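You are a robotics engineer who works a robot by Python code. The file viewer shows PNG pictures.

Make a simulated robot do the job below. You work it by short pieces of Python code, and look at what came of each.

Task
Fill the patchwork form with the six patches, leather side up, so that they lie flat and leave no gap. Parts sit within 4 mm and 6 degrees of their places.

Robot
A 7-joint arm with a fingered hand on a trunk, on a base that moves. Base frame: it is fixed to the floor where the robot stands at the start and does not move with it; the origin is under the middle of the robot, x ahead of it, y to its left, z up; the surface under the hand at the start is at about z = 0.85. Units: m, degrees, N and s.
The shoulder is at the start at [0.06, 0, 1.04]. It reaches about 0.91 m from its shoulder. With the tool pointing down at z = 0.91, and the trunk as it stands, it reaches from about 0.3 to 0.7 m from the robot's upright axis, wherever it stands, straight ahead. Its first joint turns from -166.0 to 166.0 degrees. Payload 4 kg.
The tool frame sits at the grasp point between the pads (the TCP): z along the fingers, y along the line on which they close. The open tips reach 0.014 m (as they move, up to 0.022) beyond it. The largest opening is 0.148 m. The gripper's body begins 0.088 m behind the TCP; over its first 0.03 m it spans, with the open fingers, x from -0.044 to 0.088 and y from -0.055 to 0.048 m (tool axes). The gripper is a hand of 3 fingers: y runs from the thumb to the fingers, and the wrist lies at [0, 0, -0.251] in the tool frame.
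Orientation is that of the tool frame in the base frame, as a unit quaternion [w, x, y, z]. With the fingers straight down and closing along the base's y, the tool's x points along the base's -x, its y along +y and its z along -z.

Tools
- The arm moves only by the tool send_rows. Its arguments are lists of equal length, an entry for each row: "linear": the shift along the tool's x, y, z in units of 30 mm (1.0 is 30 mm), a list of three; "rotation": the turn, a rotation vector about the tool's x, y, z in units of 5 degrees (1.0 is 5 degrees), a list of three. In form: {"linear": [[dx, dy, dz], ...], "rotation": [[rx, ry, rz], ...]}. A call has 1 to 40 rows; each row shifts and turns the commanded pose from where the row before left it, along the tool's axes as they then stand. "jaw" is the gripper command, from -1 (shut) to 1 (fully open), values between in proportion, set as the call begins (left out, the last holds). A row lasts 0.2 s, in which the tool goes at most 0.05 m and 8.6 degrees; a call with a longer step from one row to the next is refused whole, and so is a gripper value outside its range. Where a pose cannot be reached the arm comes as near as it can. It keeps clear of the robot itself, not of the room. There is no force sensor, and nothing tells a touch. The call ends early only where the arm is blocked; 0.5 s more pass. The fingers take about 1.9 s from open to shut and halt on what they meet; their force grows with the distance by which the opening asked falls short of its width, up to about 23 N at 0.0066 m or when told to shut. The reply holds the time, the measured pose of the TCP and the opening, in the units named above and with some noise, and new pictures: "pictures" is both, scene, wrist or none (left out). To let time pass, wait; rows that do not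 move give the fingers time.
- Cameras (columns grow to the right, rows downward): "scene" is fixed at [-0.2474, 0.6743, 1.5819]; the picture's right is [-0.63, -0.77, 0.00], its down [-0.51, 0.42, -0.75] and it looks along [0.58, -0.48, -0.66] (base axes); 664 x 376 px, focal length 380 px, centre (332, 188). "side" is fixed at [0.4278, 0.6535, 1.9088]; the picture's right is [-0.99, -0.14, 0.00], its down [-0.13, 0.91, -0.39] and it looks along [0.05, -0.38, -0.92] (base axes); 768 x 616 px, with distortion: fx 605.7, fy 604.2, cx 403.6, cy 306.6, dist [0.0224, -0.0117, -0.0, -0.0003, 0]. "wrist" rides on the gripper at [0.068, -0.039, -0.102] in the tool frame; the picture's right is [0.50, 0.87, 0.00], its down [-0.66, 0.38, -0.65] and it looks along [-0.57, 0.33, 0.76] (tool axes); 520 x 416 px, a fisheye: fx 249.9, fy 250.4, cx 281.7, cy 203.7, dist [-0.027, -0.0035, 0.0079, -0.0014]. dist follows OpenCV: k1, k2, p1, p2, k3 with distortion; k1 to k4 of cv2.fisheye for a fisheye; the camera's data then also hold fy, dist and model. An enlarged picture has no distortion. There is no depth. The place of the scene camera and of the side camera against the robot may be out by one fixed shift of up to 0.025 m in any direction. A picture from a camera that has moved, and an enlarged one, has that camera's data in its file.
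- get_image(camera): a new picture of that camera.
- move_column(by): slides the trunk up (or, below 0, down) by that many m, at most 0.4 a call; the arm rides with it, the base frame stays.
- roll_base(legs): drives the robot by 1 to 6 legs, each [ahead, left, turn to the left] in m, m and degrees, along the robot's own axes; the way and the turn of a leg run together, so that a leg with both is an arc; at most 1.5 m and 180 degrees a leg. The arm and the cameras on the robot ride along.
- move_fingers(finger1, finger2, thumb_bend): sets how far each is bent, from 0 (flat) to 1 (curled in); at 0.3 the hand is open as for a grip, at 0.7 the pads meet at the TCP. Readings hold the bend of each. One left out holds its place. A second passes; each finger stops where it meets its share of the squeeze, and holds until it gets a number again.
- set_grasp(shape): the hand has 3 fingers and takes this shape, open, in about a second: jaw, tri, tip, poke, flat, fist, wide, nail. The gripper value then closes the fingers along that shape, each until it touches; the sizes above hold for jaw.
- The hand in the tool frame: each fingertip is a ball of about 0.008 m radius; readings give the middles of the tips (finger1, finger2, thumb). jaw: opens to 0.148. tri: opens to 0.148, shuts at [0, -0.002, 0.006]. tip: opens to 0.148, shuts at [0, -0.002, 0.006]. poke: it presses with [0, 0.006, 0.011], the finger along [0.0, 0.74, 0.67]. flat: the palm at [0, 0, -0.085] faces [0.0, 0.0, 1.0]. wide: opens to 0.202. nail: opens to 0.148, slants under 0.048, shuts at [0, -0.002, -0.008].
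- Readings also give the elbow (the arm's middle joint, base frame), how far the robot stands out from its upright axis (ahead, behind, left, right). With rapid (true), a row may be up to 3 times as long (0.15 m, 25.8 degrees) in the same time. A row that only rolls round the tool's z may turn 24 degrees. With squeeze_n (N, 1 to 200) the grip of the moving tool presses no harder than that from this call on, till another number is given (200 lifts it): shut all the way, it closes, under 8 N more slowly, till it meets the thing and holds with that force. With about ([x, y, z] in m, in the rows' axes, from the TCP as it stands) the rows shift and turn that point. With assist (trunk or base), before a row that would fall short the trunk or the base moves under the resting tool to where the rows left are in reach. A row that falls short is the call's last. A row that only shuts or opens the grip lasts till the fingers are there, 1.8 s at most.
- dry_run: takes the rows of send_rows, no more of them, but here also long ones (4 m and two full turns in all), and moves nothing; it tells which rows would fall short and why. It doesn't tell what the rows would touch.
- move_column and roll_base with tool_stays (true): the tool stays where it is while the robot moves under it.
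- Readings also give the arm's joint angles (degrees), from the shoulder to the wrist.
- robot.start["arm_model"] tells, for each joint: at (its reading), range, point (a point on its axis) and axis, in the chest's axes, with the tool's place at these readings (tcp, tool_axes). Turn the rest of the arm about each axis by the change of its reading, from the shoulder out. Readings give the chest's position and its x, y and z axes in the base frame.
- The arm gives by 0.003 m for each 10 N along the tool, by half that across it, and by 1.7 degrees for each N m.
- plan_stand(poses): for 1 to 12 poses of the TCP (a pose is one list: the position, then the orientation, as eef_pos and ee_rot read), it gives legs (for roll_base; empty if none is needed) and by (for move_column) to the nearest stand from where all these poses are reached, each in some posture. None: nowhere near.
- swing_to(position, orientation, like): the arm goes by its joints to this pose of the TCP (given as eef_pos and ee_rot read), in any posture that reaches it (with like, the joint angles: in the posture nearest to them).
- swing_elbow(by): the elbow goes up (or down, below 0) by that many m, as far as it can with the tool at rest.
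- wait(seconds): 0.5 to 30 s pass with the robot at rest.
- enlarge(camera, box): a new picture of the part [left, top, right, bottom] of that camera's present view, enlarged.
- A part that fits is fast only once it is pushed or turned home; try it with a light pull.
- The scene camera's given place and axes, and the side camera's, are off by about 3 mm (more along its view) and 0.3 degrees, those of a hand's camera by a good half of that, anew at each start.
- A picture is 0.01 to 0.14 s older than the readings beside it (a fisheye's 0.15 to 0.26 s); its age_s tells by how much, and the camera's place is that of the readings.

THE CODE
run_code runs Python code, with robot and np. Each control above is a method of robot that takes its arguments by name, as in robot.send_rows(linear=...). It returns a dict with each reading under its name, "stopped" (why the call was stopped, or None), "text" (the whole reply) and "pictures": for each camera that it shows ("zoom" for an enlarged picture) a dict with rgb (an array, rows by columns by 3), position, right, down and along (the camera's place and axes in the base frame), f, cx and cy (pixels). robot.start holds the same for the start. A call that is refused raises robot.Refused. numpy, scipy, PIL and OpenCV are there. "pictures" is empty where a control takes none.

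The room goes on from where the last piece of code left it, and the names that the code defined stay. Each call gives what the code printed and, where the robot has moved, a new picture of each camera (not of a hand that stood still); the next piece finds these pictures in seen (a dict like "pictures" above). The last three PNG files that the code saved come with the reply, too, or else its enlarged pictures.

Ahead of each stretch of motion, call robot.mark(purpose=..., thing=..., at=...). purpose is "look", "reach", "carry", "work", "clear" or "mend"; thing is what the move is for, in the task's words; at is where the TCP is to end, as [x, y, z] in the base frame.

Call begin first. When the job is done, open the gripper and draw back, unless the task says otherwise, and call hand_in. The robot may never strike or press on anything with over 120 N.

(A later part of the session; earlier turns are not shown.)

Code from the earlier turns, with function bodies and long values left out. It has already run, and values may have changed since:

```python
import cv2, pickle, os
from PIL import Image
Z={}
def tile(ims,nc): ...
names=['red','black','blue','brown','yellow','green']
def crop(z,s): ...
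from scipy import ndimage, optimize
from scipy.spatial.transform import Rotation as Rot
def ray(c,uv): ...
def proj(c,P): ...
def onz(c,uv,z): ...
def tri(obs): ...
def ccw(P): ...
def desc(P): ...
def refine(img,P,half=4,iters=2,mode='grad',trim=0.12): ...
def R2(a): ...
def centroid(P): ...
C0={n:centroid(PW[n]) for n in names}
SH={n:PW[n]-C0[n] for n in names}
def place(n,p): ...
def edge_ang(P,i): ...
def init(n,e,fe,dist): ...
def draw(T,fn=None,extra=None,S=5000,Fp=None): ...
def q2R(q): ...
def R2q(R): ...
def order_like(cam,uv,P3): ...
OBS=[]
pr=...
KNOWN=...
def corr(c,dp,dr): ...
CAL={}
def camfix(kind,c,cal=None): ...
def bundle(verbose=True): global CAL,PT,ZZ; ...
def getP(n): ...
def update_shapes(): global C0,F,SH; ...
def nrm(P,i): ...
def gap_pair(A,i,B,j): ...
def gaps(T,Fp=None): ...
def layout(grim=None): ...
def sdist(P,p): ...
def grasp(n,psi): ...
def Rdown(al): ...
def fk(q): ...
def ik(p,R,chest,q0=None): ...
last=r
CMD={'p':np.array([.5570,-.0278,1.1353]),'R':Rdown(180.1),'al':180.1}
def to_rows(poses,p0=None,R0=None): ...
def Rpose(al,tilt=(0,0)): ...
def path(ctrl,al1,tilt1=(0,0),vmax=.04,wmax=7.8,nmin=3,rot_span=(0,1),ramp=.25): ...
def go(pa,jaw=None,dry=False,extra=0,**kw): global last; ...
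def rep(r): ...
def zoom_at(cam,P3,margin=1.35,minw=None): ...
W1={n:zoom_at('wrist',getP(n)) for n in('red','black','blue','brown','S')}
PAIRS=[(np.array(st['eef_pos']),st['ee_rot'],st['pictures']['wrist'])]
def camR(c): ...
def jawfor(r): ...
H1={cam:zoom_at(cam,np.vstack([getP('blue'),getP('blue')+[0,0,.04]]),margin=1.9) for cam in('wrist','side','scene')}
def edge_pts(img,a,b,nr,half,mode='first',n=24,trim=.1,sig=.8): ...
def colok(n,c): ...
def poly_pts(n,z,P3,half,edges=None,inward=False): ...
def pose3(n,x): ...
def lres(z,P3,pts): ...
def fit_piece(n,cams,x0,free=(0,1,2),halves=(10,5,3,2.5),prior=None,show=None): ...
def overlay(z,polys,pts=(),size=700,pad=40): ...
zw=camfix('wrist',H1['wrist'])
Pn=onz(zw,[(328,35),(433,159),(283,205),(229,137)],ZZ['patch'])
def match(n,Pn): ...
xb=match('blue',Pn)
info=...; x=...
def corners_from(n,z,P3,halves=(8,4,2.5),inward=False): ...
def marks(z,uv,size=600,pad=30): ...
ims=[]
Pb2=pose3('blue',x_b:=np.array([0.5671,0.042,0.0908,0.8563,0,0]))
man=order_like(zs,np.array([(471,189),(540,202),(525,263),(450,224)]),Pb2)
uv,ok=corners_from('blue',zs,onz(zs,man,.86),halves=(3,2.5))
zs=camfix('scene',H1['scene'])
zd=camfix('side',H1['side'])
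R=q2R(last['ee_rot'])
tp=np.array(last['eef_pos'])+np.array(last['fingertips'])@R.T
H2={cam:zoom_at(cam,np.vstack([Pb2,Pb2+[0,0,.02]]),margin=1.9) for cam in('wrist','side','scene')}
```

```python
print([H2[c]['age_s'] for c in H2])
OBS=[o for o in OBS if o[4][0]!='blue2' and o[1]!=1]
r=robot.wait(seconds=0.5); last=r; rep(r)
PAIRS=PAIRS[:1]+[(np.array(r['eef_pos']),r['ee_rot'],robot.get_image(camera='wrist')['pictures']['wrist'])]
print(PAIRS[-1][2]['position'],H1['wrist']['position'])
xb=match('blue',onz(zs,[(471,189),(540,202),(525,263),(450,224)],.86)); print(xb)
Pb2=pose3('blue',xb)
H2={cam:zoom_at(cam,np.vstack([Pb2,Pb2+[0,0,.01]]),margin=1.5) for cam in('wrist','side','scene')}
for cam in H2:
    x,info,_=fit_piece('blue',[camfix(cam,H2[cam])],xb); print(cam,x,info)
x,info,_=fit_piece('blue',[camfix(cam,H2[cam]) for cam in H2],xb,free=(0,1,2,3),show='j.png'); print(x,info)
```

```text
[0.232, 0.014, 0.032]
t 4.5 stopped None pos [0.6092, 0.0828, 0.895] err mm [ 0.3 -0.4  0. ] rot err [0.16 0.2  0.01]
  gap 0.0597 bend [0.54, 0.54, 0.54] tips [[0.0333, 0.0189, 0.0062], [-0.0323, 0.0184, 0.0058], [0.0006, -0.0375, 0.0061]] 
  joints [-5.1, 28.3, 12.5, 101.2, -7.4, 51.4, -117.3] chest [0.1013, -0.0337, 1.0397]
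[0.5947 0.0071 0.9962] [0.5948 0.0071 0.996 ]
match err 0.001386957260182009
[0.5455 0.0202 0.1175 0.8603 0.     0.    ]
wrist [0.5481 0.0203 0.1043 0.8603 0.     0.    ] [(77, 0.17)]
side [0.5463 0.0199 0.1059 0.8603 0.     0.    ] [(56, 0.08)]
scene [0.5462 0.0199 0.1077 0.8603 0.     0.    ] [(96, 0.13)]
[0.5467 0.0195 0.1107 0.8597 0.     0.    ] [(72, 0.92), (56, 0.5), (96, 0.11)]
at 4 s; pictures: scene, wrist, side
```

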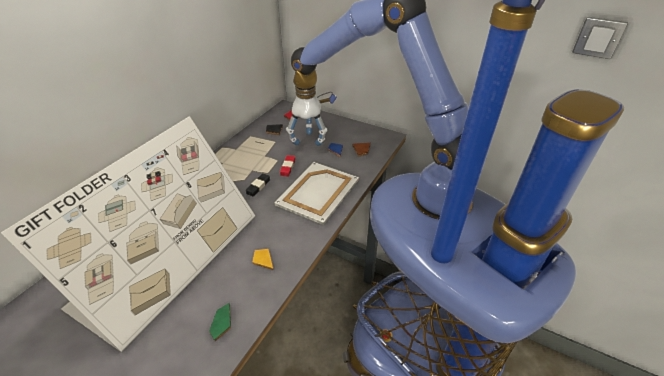

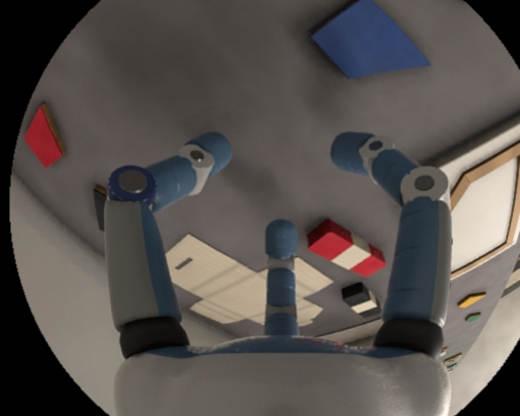

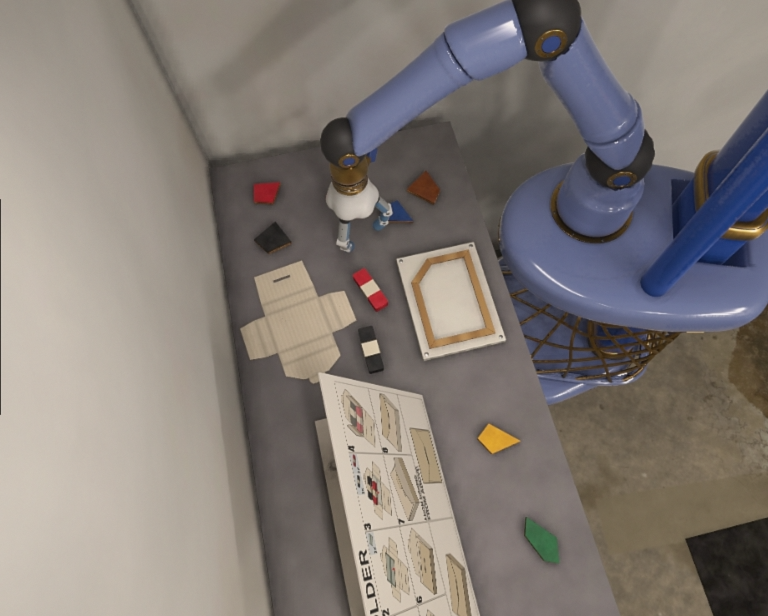

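```python
xb=np.array([0.5463,0.0199,0.107,.8603,0,0]); Pb2=pose3('blue',xb)
def add_obs(kind,pid,zraw,n,P3,tag=None,sig=.7,halves=(8,4,2.5),inward=False,ims=None):
    z=camfix(kind,zraw); uv,ok=corners_from(n,z,P3,halves=halves,inward=inward); H,W=z['rgb'].shape[:2]
    ok=[bool(o and 0<u[0]<W and 0<u[1]<H) for o,u in zip(ok,uv)]
    print(kind,n,ok,np.round(uv-proj(z,P3),1).tolist())
    for i in range(len(uv)):
        if ok[i]: OBS.append((kind,pid,zraw,uv[i],(tag or n,i),sig))
    if ims is not None: ims.append(marks(z,uv))
ims=[]
add_obs('wrist',2,H2['wrist'],'blue',Pb2,'blue2',ims=ims)
add_obs('scene',None,H2['scene'],'blue',Pb2,'blue2',ims=ims)
add_obs('side',None,H2['side'],'blue',Pb2,'blue2',ims=ims)
W2={'S':zoom_at('wrist',getP('Fo')),'red':zoom_at('wrist',getP('red'))}
add_obs('wrist',2,W2['red'],'red',getP('red'),ims=ims,halves=(12,6,3),sig=1.5)
Image.fromarray(tile(ims,2)).save('k.png')
R=q2R(last['ee_rot']); tp=np.array(last['eef_pos'])+np.array(last['fingertips'])@R.T
TZ={}
ims=[]
for cam in('scene','side','wrist'):
    z=zoom_at(cam,tp,margin=1.5); TZ[cam]=z; z=camfix(cam,z); im=z['rgb'].copy()
    k=2; im=cv2.resize(im,None,fx=k,fy=k,interpolation=cv2.INTER_CUBIC)
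    for t in tp:
        d=t-z['position']; d/=np.linalg.norm(d); u=np.cross(d,[0,0,1.]); u/=np.linalg.norm(u); v=np.cross(d,u); th=np.linspace(0,6.2832,60)
        for rr,cc in((.008,(0,255,255)),):
            cv2.polylines(im,[np.round(((proj(z,t+rr*(np.cos(th)[:,None]*u+np.sin(th)[:,None]*v))+.5)*k-.5)*16).astype(np.int32)],True,cc,1,cv2.LINE_AA,4)
    ims.append(im)
Image.fromarray(ims[0]).save('l.png'); Image.fromarray(tile([ims[1][200:1100,300:1300],ims[2]],2)).save('m.png')
```

```text
wrist blue [True, True, True, True] [[-3.2, -1.4], [-6.4, -0.4], [-5.4, 3.2], [-3.0, 1.1]]
scene blue [True, True, True, True] [[0.3, 0.1], [0.2, 0.0], [-0.3, 0.2], [0.1, 0.2]]
side blue [False, True, False, False] [[-0.1, -0.2], [0.0, 0.1], [0.1, -0.0], [0.0, 0.0]]
wrist red [True, True, True, True] [[0.4, -1.5], [0.5, -1.0], [1.7, -0.3], [2.1, -0.5]]
at 4 s; pictures: k.png, l.png
```

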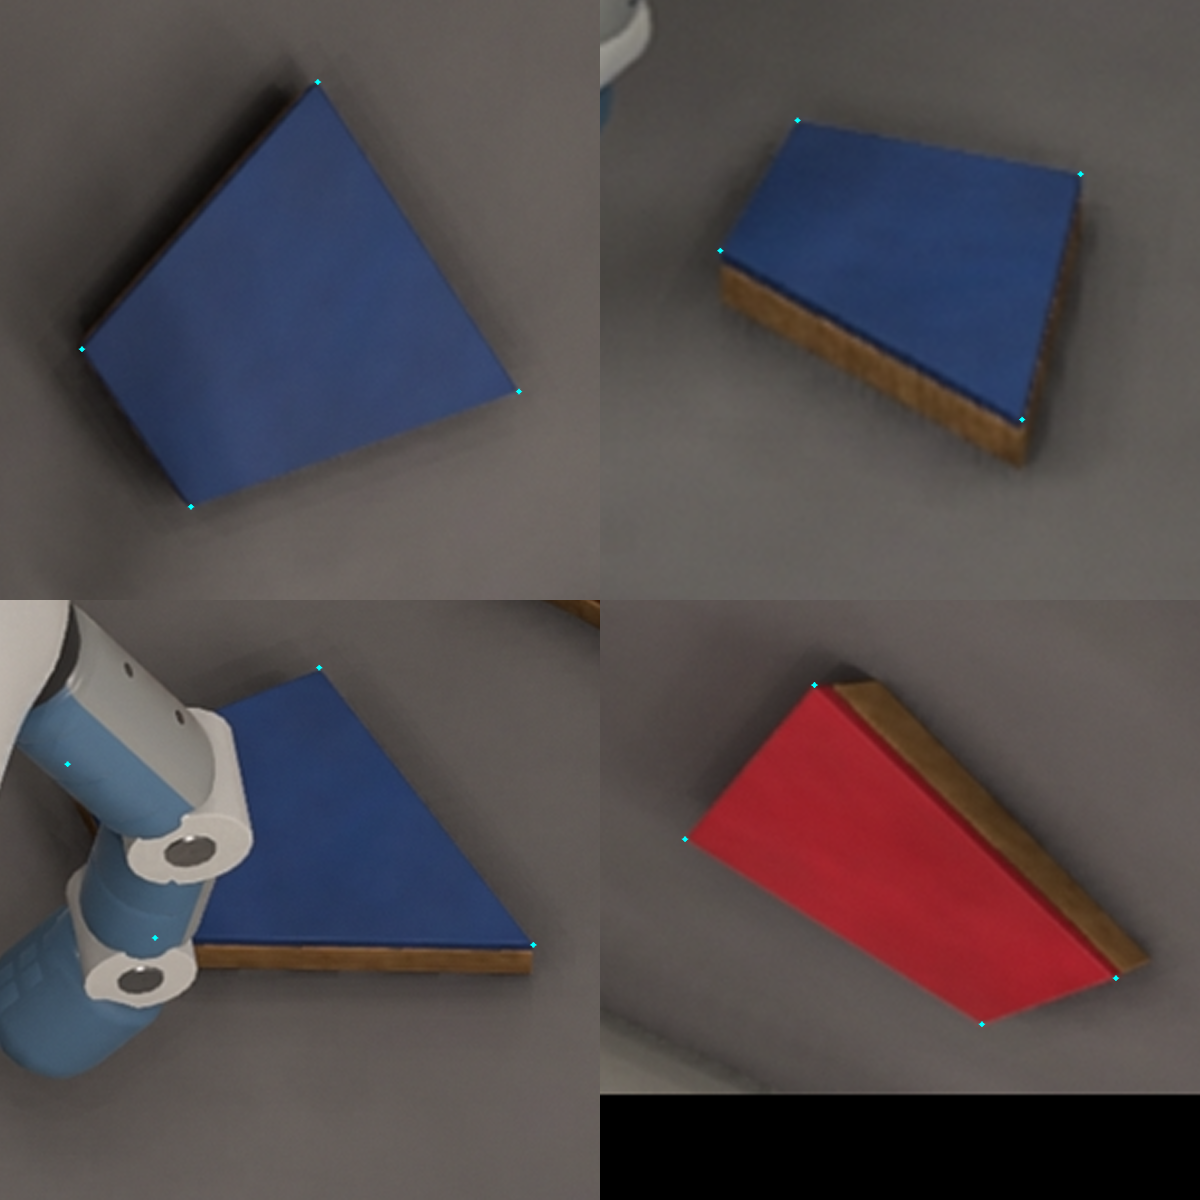

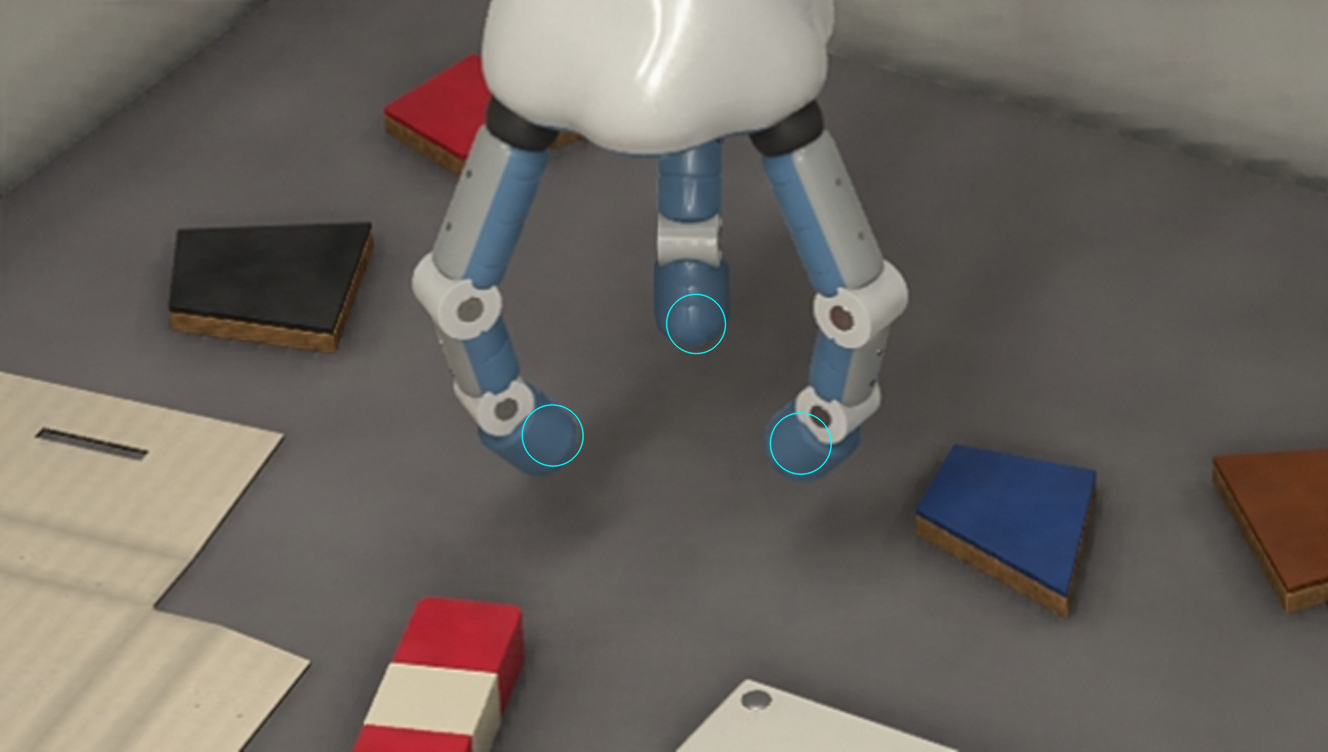

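View /workdir/runs/start0/m.png

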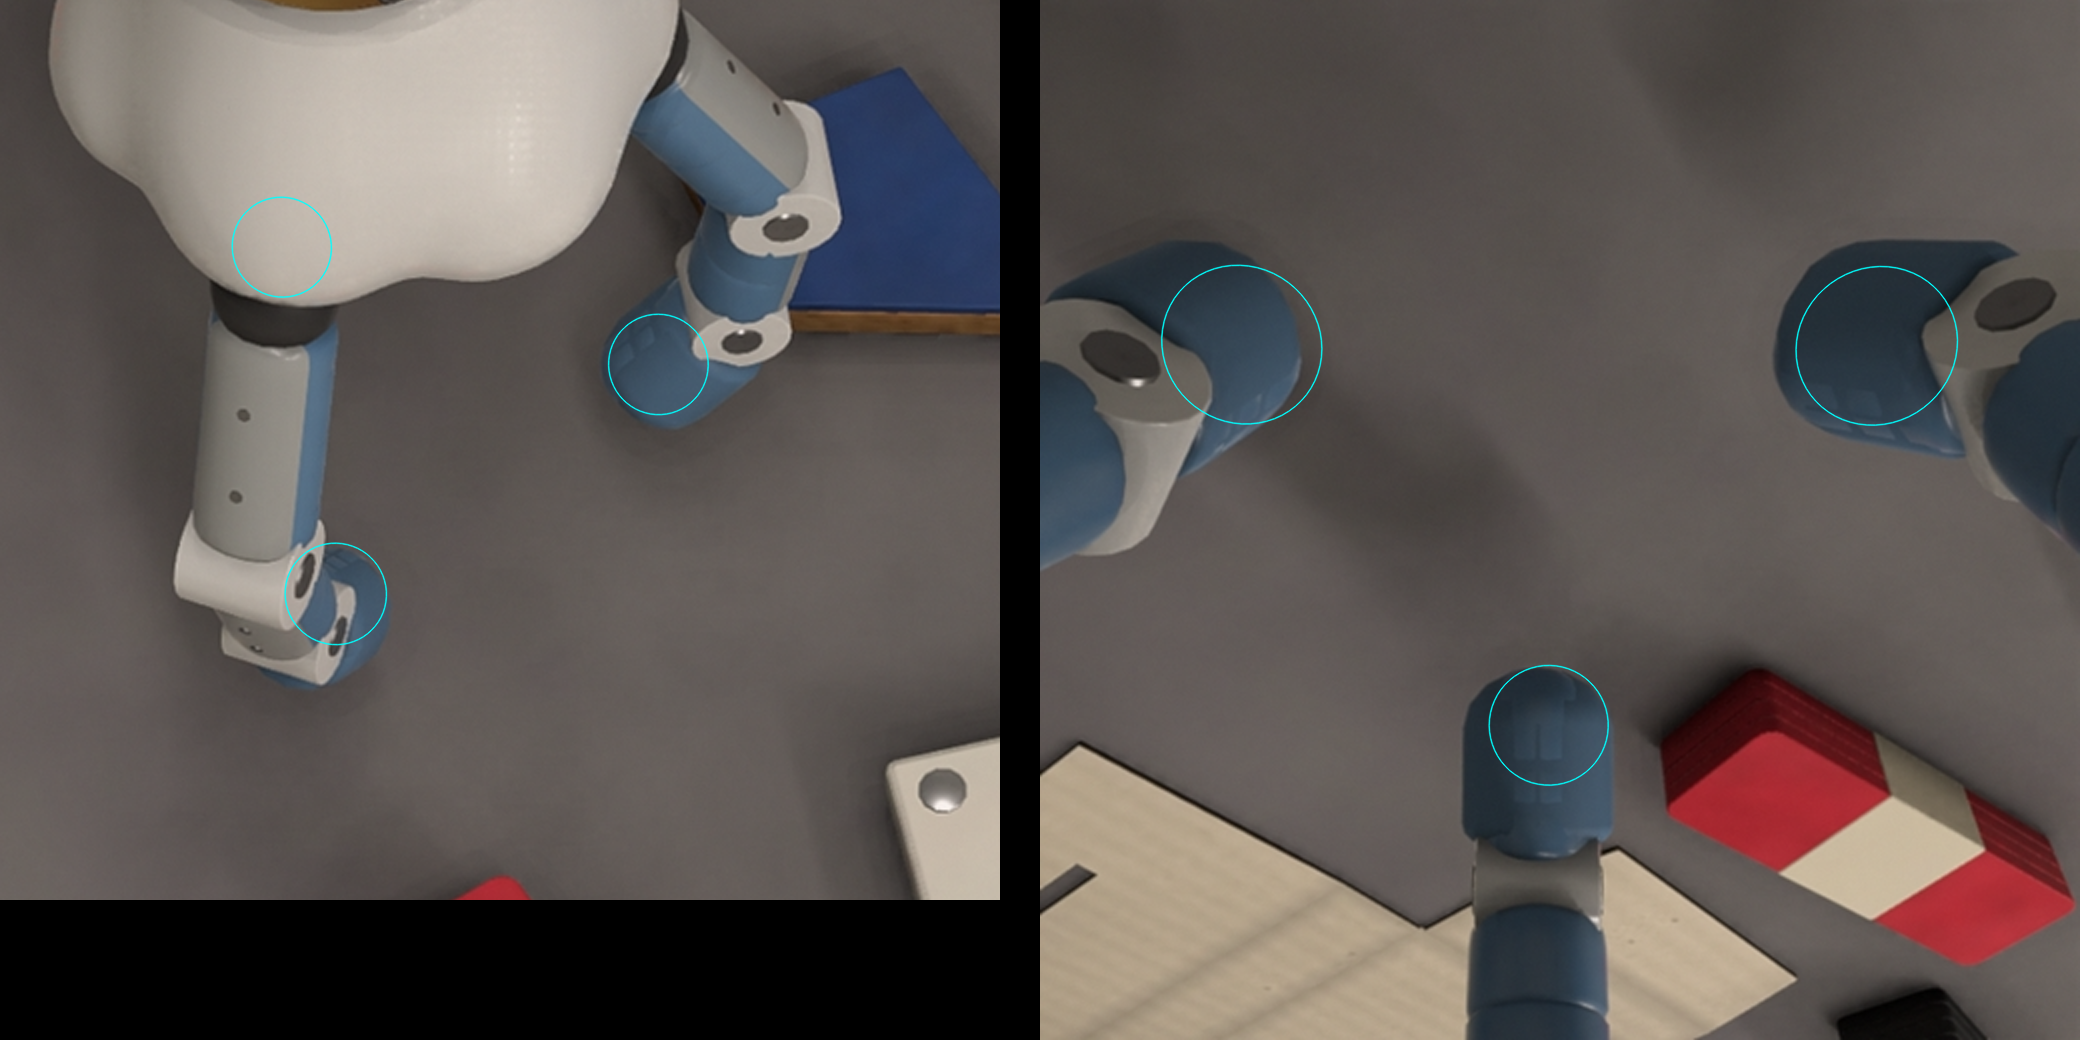

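```python
f2=lambda p:(np.array(p)+.5)/2-.5
KNOWN+= [('wrist',TZ['wrist'],f2((1225-1040,340)),tp[2]),('wrist',TZ['wrist'],f2((1865-1040,343)),tp[0]),('wrist',TZ['wrist'],f2((1538-1040,728)),tp[1]),
 ('scene',TZ['scene'],f2((692,319)),tp[2]),('scene',TZ['scene'],f2((548,436)),tp[1]),('scene',TZ['scene'],f2((798,441)),tp[0]),
 ('side',TZ['side'],f2((657+300,368+200)),tp[0]),('side',TZ['side'],f2((334+300,598+200)),tp[1])]
import inspect
def grp_(i): return 'patch' if i[0] in names or i[0]=='blue2' else ('rim' if i[0] in('F','Fo') else ('screw' if i[0]=='S' else 'placed'))
def bundle(verbose=True):
    global CAL,PT,ZZ
    ids=sorted({o[4] for o in OBS}); pics=sorted({o[1] for o in OBS if o[1] is not None}); gs=['patch','rim','screw','placed']; xy0=[]
    for i in ids:
        o=[o for o in OBS if o[4]==i][0]; xy0.append(onz(camfix(o[0],o[2]),o[3],ZZ[grp_(i)])[0,:2])
    x0=np.r_[CAL['shift'],CAL['side'],CAL['scene'],CAL['wrist'],[ZZ[g] for g in gs],np.zeros(6*len(pics)),np.ravel(xy0)]
    bycam={}
    for o in OBS: bycam.setdefault(id(o[2]),[]).append(o)
    def unpack(x):
        cal={'shift':x[:3],'side':x[3:9],'scene':x[9:15],'wrist':x[15:21]}; zz=dict(zip(gs,x[21:25]))
        pp=x[25:25+6*len(pics)].reshape(-1,6); xy=x[25+6*len(pics):].reshape(-1,2)
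        return cal,zz,pp,{i:np.r_[xy[k],zz[grp_(i)]] for k,i in enumerate(ids)}
    def res(x,show=False):
        cal,zz,pp,pt=unpack(x); r=[]
        for os_ in bycam.values():
            k,pid,c=os_[0][:3]; c=camfix(k,c,cal)
            if pid is not None: q=pp[pics.index(pid)]; c=corr(c,q[:3],q[3:])
            e=(proj(c,[pt[o[4]] for o in os_])-np.array([o[3] for o in os_]))
            if show: print(k,pid,os_[0][4][0],np.round(np.sqrt((e**2).mean()),2),end=' | ')
            r.append((e/np.array([o[5] for o in os_])[:,None]).ravel())
        for k,c,uv,P in KNOWN:
            cc=camfix(k,c,cal); e=(proj(cc,P)[0]-uv)/c['f']*np.linalg.norm(P-cc['position']); r.append(e/.0009)
            if show: print('tip',np.round(e*1000,1),end=' ')
        r.append(cal['shift']/.015)
        for k in('side','scene'): r.append(cal[k]/[.002,.002,.004,.004,.004,.004])
        r.append(cal['wrist']/[.0015,.0015,.002,.003,.003,.003])
        r.append((pp/[.0005,.0005,.0005,.001,.001,.001]).ravel()); r.append([(zz['placed']-.872)/.02])
        return np.concatenate(r)
    s=optimize.least_squares(res,x0,loss='soft_l1',x_scale=1e-3)
    CAL,ZZ,pp,PT=unpack(s.x)
    if verbose:
        res(s.x,True); print('\n',{k:np.round(v*1000,2) for k,v in CAL.items()},ZZ)
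        cov=np.linalg.inv(s.jac.T@s.jac); print('sd z',np.sqrt(np.diag(cov))[21:25]*1000,'sd xy',np.sqrt(np.diag(cov))[25+6*len(pics):][:4]*1000); print(np.round(pp*1000,2))
bundle(); update_shapes()
xb[3]=ZZ['patch']
for cam in H2:
    x,info,_=fit_piece('blue',[camfix(cam,H2[cam])],xb); print(cam,x,info)
xb,info,_=fit_piece('blue',[camfix(cam,H2[cam]) for cam in H2],xb,free=(0,1,2,3)); print(xb,info)
# thickness from the close views
def thick(n,z,P3,edges):
    out=[]; img=z['rgb'].astype(float)
    for i in edges:
        a,b=P3[i],P3[(i+1)%len(P3)]; hs=np.arange(-.002,.013,.0001); ts=np.linspace(.15,.85,30)
        prof=[]
        for h in hs:
            uv=proj(z,a+ts[:,None]*(b-a)-[0,0,h]); prof.append([ndimage.map_coordinates(img[...,k],[uv[:,1],uv[:,0]],order=1).mean() for k in range(3)])
        prof=np.array(prof); g=np.linalg.norm(np.gradient(prof,axis=0),axis=1); pk=[j for j in range(1,len(g)-1) if g[j]>=g[j-1] and g[j]>g[j+1] and g[j]>.25*g.max()]
        out.append(np.round(hs[pk]*1000,1).tolist())
    return out
print(thick('blue',camfix('scene',H2['scene']),getP('blue2'),[0]),thick('red',camfix('wrist',W2['red']),getP('red'),range(4)))
for n in('black','yellow','green','red'): print(n,thick(n,camfix('scene',Z['scene',n]),getP(n),range(len(SH[n]))))
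```

```text
side None red 0.4 | scene None red 0.27 | side None black 0.47 | scene None black 0.62 | side None blue 0.54 | scene None blue 0.58 | side None brown 0.47 | scene None brown 0.44 | side None yellow 0.18 | scene None yellow 0.16 | side None green 0.72 | scene None green 1.06 | side None F 0.38 | scene None F 0.5 | wrist 0 red 0.44 | wrist 0 black 1.11 | wrist 0 blue 0.62 | wrist 0 brown 0.29 | wrist 0 yellow 0.22 | wrist 0 F 0.2 | wrist 2 blue2 0.29 | scene None blue2 0.2 | side None blue2 0.22 | wrist 2 red 0.18 | tip [-1.  -0.2] tip [ 1.9 -0.4] tip [-0.8 -0.6] tip [1.3 0.1] tip [-1.4  0.4] tip [0.9 0.5] tip [-0.2  0.3] tip [ 0.4 -0.6] tip [0.5 0.9] tip [ 0.7 -0.6] tip [0.2 0.2] tip [-0.  -0.5] tip [ 0.  -0.6] 
 {'shift': array([14.46, -1.82, -8.15]), 'side': array([ 1.39, -0.55,  2.  , -1.86,  0.06,  3.32]), 'scene': array([-1.9 , -0.37,  1.21, -2.27,  0.53,  3.61]), 'wrist': array([ 0.88, -0.31, -1.86,  2.68,  0.78, -1.95])} {'patch': np.float64(0.8596768509402105), 'rim': np.float64(0.8664932124457739), 'screw': np.float64(0.8630084963973662), 'placed': np.float64(0.872)}
sd z [ 0.6565  0.6783  0.7046 20.    ] sd xy [0.554  0.6087 0.5691 0.6245]
[[-0.94 -0.18  0.21  0.15 -0.24 -0.41]
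 [ 0.32  0.07 -0.77  0.1   0.17  0.19]]
wrist [0.5466 0.0202 0.1031 0.8597 0.     0.    ] [(96, 0.41)]
side [0.5461 0.0193 0.106  0.8597 0.     0.    ] [(56, 0.08)]
scene [0.5461 0.0194 0.1078 0.8597 0.     0.    ] [(96, 0.13)]
[0.5462 0.0194 0.1099 0.8596 0.     0.    ] [(72, 1.05), (56, 0.19), (96, 0.14)]
[[0.2, 1.7, 2.9, 8.8]] [[-1.4, -1.2, -0.7, -0.4, -0.1, 0.4, 0.6, 0.9, 1.6, 1.9, 2.1, 2.4, 2.9, 3.4, 3.6, 4.4, 5.1, 5.7, 6.5, 7.0, 7.3, 7.9, 8.4, 9.1, 9.4, 9.8, 10.1, 10.6, 10.8, 11.2, 11.5, 11.9, 12.3, 12.6], [0.2, 2.0, 8.1, 8.9], [1.1], [0.3]]
black [[-1.7, -1.1, 5.9, 6.1, 6.5, 7.1, 7.8], [0.0, 1.8], [0.3, 0.8, 2.5, 3.1, 3.7, 7.3, 7.6, 7.8, 8.2], [-0.1]]
yellow [[0.0], [-0.1, 1.2, 2.6], [-1.8, -1.3, -1.0, -0.6, -0.1, 0.6, 0.8, 1.1, 1.6, 2.3, 2.6, 2.9, 3.4, 4.0, 4.4, 5.2, 5.5, 5.8, 6.5, 7.0, 7.6, 7.9, 9.1], [-0.1]]
green [[-0.6], [-1.5, -1.2, -0.5, 0.3, 0.7, 1.3, 2.1, 3.0, 3.9, 4.8, 5.7, 6.4, 7.3, 8.2, 8.8, 9.5, 9.8, 10.2, 10.4, 11.1, 11.3, 12.3], [-0.6, 1.0, 2.2, 7.6, 10.7], [-1.6, -1.4, -0.8, -0.4, 0.0, 3.2, 3.6, 4.5, 5.1, 6.9, 7.2, 8.9, 9.7, 10.1, 10.9], [-0.5]]
red [[-0.1, 1.8, 3.1, 8.5], [-0.2, 1.6, 2.7, 7.6, 8.5], [-0.3], [-0.4]]
at 4 s; pictures: none, as the robot has not moved
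```

```python
def pick_pose(n,x,psi):
    g=grasp(n,np.radians(psi)); return x[:2]+R2(x[2])@g['c'],g
pb,g=pick_pose('blue',xb,78); alb=228+np.degrees(xb[2]); print(pb,alb)
robot.mark(purpose='reach',thing='the blue patch, at its new place',at=[float(pb[0]),float(pb[1]),0.8665])
r=go(path([(pb[0],pb[1],.897),(pb[0],pb[1],.880)],alb,vmax=.03),extra=1)
def views(P3,cams=('wrist','side','scene'),margin=1.6): return {cam:zoom_at(cam,P3,margin=margin) for cam in cams}
def logpair(r=None):
    r=r or last; c=robot.get_image(camera='wrist')['pictures']['wrist']; PAIRS.append((np.array(r['eef_pos']),r['ee_rot'],c)); print('cam in tool',q2R(r['ee_rot']).T@(c['position']-r['eef_pos']),'cam in cmd',CMD['R'].T@(c['position']-CMD['p'])); return c
logpair()
V=views(pose3('blue',xb))
for cam in V:
    x,info,_=fit_piece('blue',[camfix(cam,V[cam])],xb); print(cam,x,info)
x,info,_=fit_piece('blue',[camfix('wrist',V['wrist'])],xb,free=(0,1,2,3)); print(x,info)
```

```text
[0.5494 0.0173] 234.29674840590508
t 6.0 stopped None pos [0.5506, 0.0175, 0.8809] err mm [1.2 0.2 0.9] rot err [ 0.05  0.15 -0.3 ]
  gap 0.0593 bend [0.54, 0.54, 0.54] tips [[0.0333, 0.0189, 0.0062], [-0.0323, 0.0184, 0.0058], [0.0006, -0.0375, 0.0061]] 
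  joints [3.9, 20.1, 13.5, 117.8, -6.8, 42.9, -130.3] chest [0.1013, -0.0337, 1.0397]
cam in tool [ 0.0657 -0.0399 -0.1019] cam in cmd [ 0.065  -0.0407 -0.1027]
wrist [0.5463 0.0202 0.1044 0.8596 0.     0.    ] [(76, 0.38)]
side [0.5462 0.0193 0.1056 0.8596 0.     0.    ] [(54, 0.1)]
scene [0.5462 0.0193 0.1057 0.8596 0.     0.    ] [(96, 0.11)]
[0.5467 0.0212 0.1179 0.8575 0.     0.    ] [(96, 0.3)]
at 6 s; pictures: scene, wrist, side, 109_zoom.png, 111_zoom.png, 113_zoom.png
```

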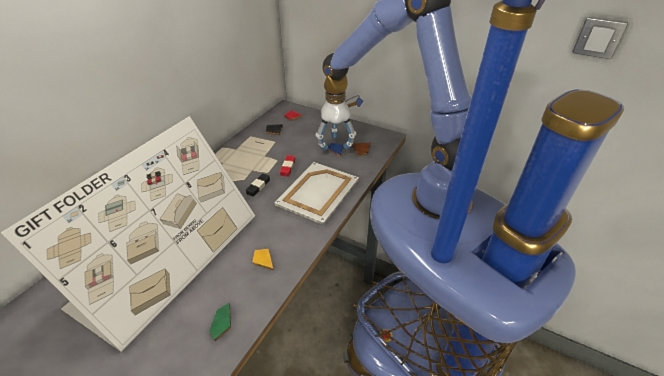

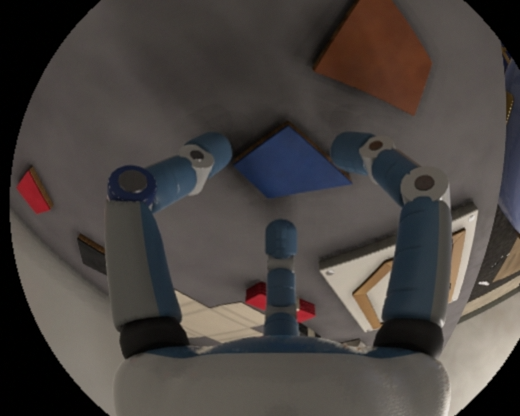

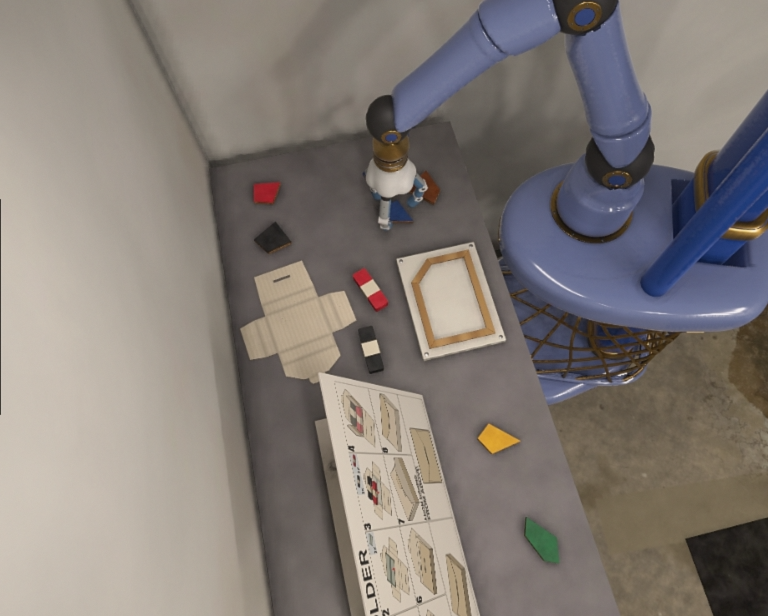

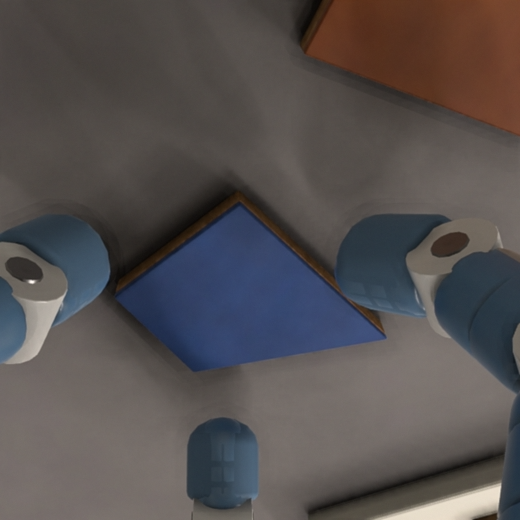

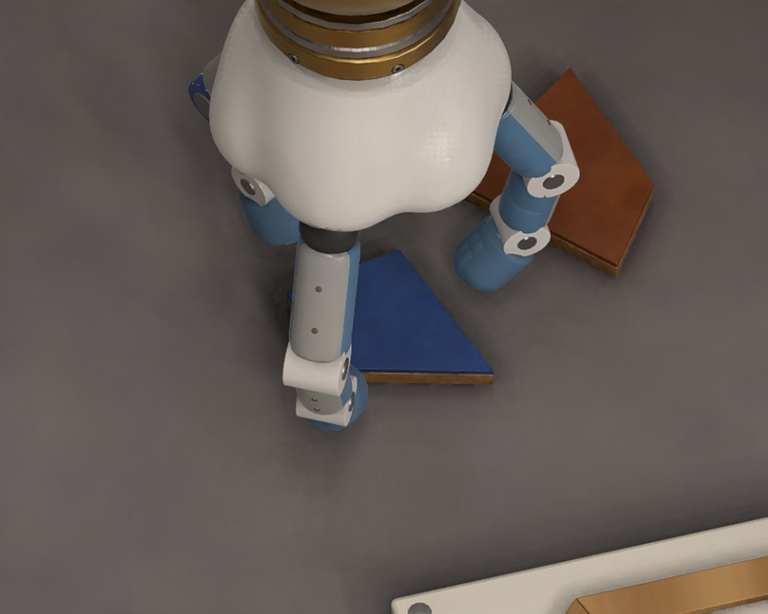

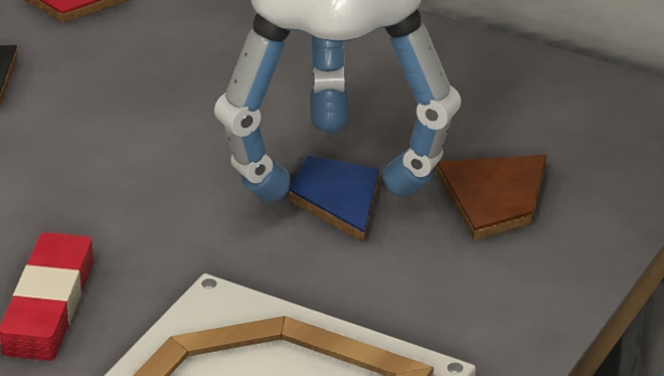

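```python
POSE={n:np.r_[C0[n],0,ZZ['patch'],0,0] for n in names}; POSE['blue']=np.array([0.5462,0.0193,0.1058,ZZ['patch'],0,0])
def locate(kind,items,halves=(9,5,3),prior=(.0015,.004),show=None,y0=None):
    """items: (raw zoom, name, P3, inward); returns a further 6-dof correction of the camera"""
    y=np.zeros(6) if y0 is None else np.array(y0); Zs=[camfix(kind,it[0]) for it in items]
    for h in halves:
        PTS=[poly_pts(it[1],corr(z,y[:3],y[3:]),it[2],h,inward=it[3]) for z,it in zip(Zs,items)]
        def res(y): return np.concatenate([lres(corr(z,y[:3],y[3:]),it[2],p)/.6 for z,it,p in zip(Zs,items,PTS)]+[y[:3]/prior[0],y[3:]/prior[1]])
        y=optimize.least_squares(res,y,loss='cauchy',f_scale=max(1,h/2.5),x_scale=1e-3).x
    info=[(it[1],len(p),round(float(np.median(np.abs(lres(corr(z,y[:3],y[3:]),it[2],p)))),2) if p else None) for z,it,p in zip(Zs,items,PTS)]
    if show: Image.fromarray(tile([overlay(corr(z,y[:3],y[3:]),[it[2]],p,size=560) for z,it,p in zip(Zs,items,PTS)],3)).save(show)
    A=camR(Zs[0]); print(kind,'cam shift (base) mm',np.round(A@y[:3]*1000,2),'rot deg',np.round(np.degrees(A@y[3:]),2),info)
    return y
zf=zoom_at('wrist',getP('Fo')[[4,0,1]],margin=1.2)
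items=[(V['wrist'],'blue',pose3('blue',POSE['blue']),False)]+[(zoom_at('wrist',pose3(n,POSE[n])),n,pose3(n,POSE[n]),False) for n in('brown','red')]+[(zf,'F',getP('F'),True),(zf,'F',getP('Fo'),False)]
y=locate('wrist',items,show='n.png')
x,info,_=fit_piece('blue',[camfix('wrist',V['wrist'])],xb,free=(0,1,2,3),show='o.png')
```

```text
wrist cam shift (base) mm [-0.72 -0.66  0.41] rot deg [0.12 0.03 0.03] [('blue', 96, 0.35), ('brown', 96, 0.22), ('red', 96, 0.16), ('F', 56, 0.67), ('F', 75, 0.26)]
at 6 s; pictures: n.png, o.png
```

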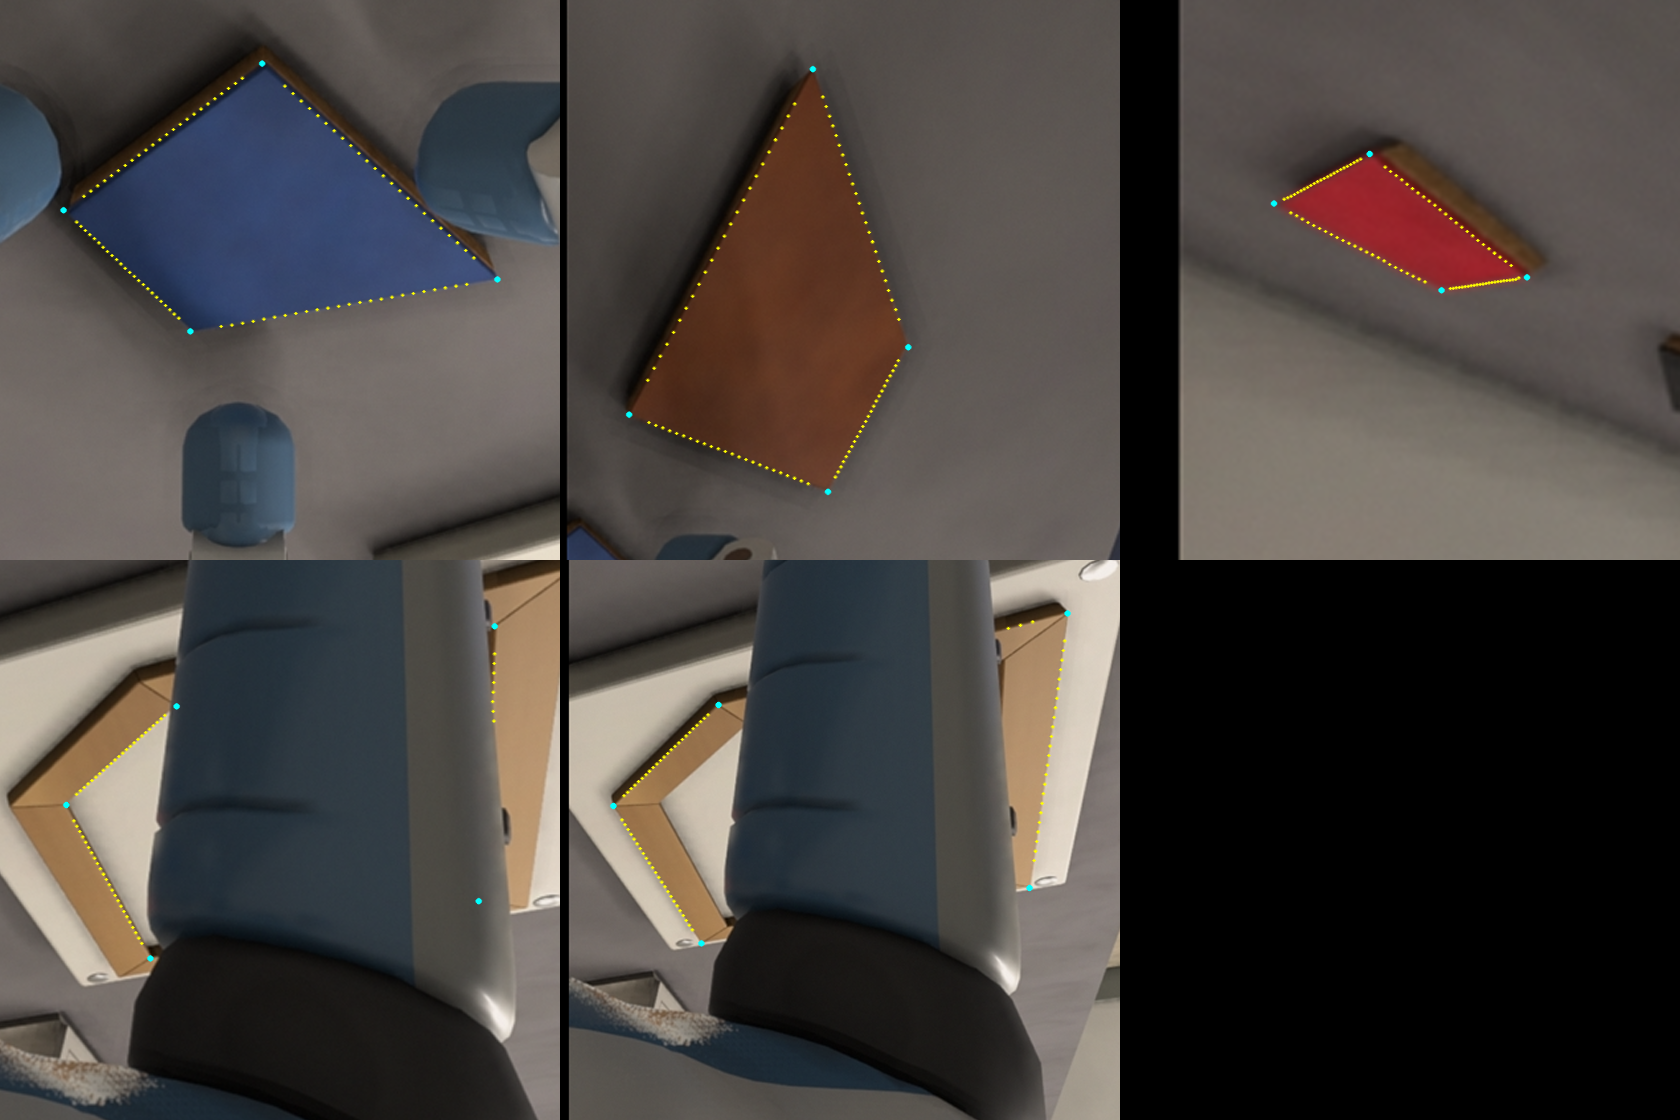

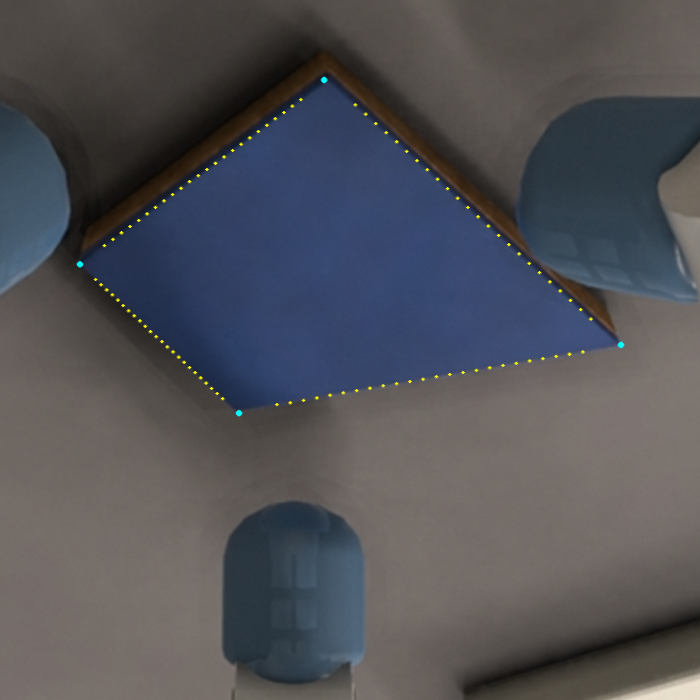

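```python
r=go(path([(pb[0],pb[1],.8657)],alb,vmax=.007),extra=1)
logpair()
def tipsW(r=None):
    r=r or last; return np.array(r['eef_pos'])+np.array(r['fingertips'])@q2R(r['ee_rot']).T
V=views(np.vstack([pose3('blue',POSE['blue']),tipsW()]),margin=1.5)
items=[(V['wrist'],'blue',pose3('blue',POSE['blue']),False)]+[(zoom_at('wrist',pose3(n,POSE[n])),n,pose3(n,POSE[n]),False) for n in('brown','red')]
y=locate('wrist',items)
Image.fromarray(cv2.resize(V['scene']['rgb'][60:330,130:530],None,fx=3,fy=3,interpolation=cv2.INTER_CUBIC)).save('p.png')
```

```text
t 6.9 stopped None pos [0.5492, 0.0183, 0.8664] err mm [-0.2  1.   0.7] rot err [ 0.05  0.15 -0.3 ]
  gap 0.0593 bend [0.54, 0.54, 0.54] tips [[0.0333, 0.0189, 0.0062], [-0.0323, 0.0184, 0.0058], [0.0006, -0.0375, 0.0061]] 
  joints [3.5, 21.7, 13.2, 118.6, -7.4, 40.7, -129.5] chest [0.1013, -0.0337, 1.0397]
cam in tool [ 0.0656 -0.041  -0.1022] cam in cmd [ 0.0651 -0.0402 -0.1028]
wrist cam shift (base) mm [-0.97 -0.36  3.74] rot deg [ 0.19  0.03 -0.02] [('blue', 96, 0.24), ('brown', 96, 0.19), ('red', 96, 0.11)]
at 7 s; pictures: scene, wrist, side, p.png
```

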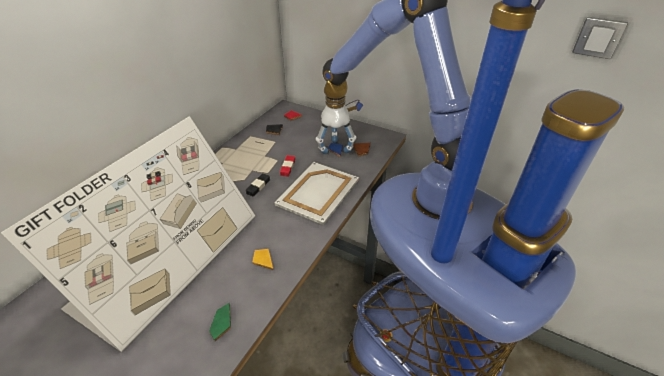

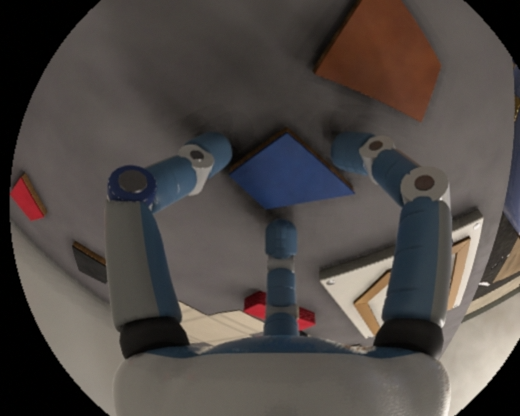

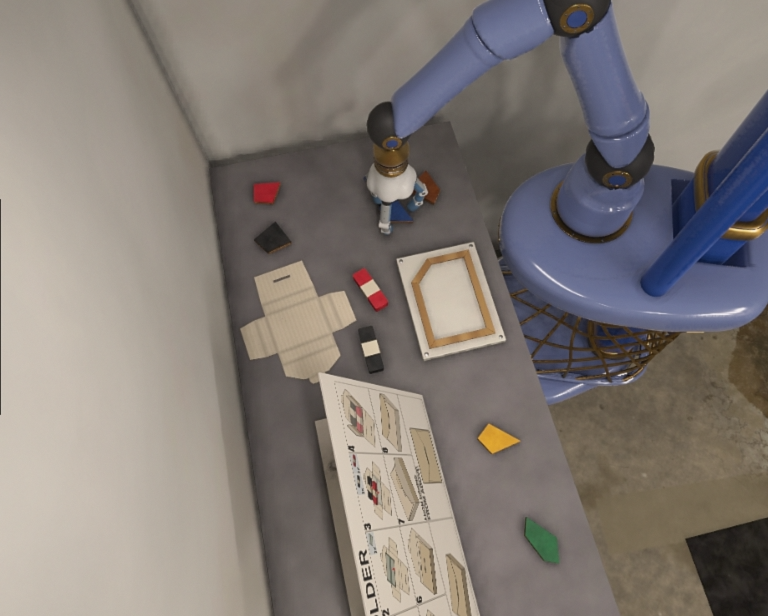

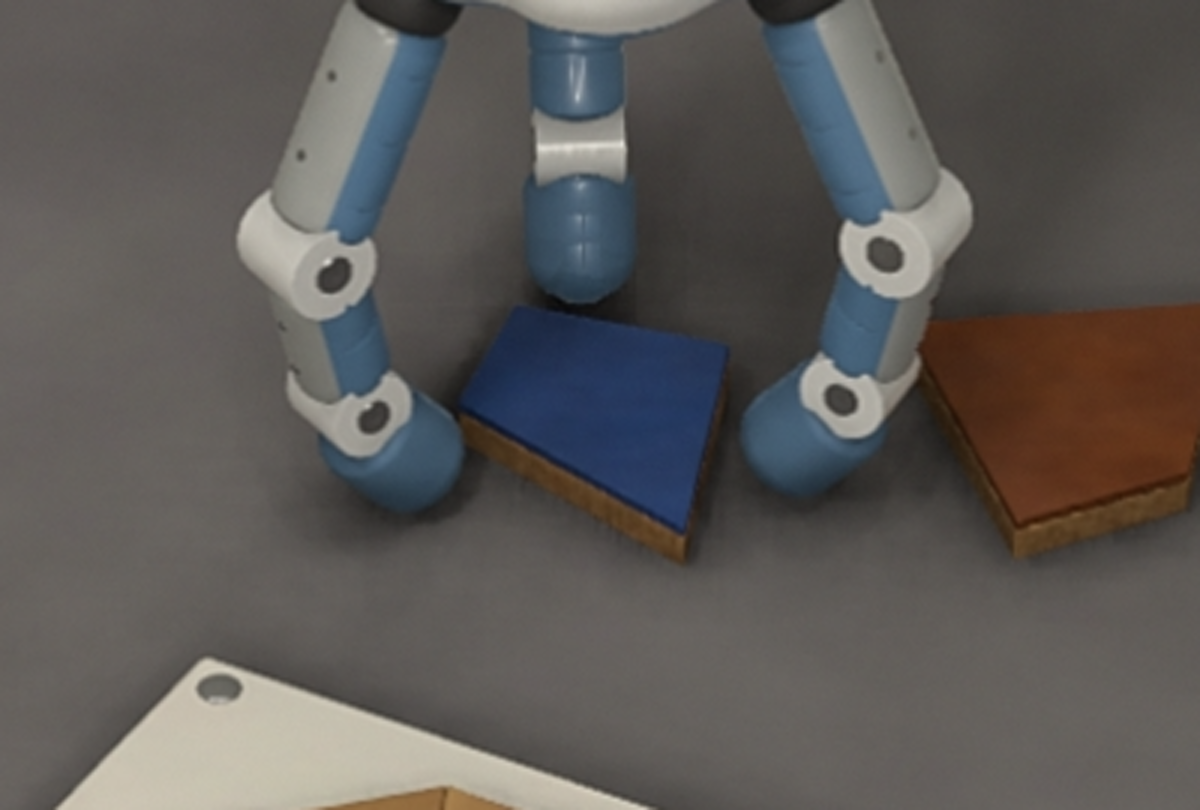

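```python
def hold(n=1): return [(CMD['p'],CMD['R'])]*n,CMD['al'],CMD['tilt']
r=go(hold(1),jaw=-1,squeeze_n=5)
logpair()
V=views(np.vstack([pose3('blue',POSE['blue']),tipsW()]),margin=1.5)
items=[(zoom_at('wrist',pose3(n,POSE[n])),n,pose3(n,POSE[n]),False) for n in('brown','red','black')]
zf=zoom_at('wrist',getP('Fo')[[4,0,1]],margin=1.2); items+=[(zf,'F',getP('F'),True),(zf,'F',getP('Fo'),False)]
y=locate('wrist',items)
zw=corr(camfix('wrist',V['wrist']),y[:3],y[3:])
x,info,_=fit_piece('blue',[zw,camfix('side',V['side']),camfix('scene',V['scene'])],POSE['blue'],free=range(6),show='p.png'); print(x,info)
```

```text
t 8.3 stopped None pos [0.5492, 0.0183, 0.8667] err mm [-0.2  1.   1. ] rot err [ 0.05  0.15 -0.3 ]
  gap 0.0399 bend [0.6, 0.59, 0.59] tips [[0.0244, 0.0131, 0.0053], [-0.024, 0.0146, 0.006], [-0.0006, -0.0283, 0.0064]] 
  joints [3.5, 21.6, 13.2, 118.6, -7.4, 40.7, -129.6] chest [0.1013, -0.0337, 1.0397]
cam in tool [ 0.0657 -0.041  -0.1023] cam in cmd [ 0.0651 -0.0401 -0.1032]
wrist cam shift (base) mm [-0.97  0.11  0.67] rot deg [ 0.01  0.05 -0.04] [('brown', 96, 0.25), ('red', 96, 0.1), ('black', 96, 0.26), ('F', 62, 0.7), ('F', 80, 0.39)]
[ 0.5483  0.0202  0.106   0.8596 -0.0025  0.0081] [(75, 0.16), (58, 0.26), (83, 0.23)]
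at 8 s; pictures: scene, wrist, side
```

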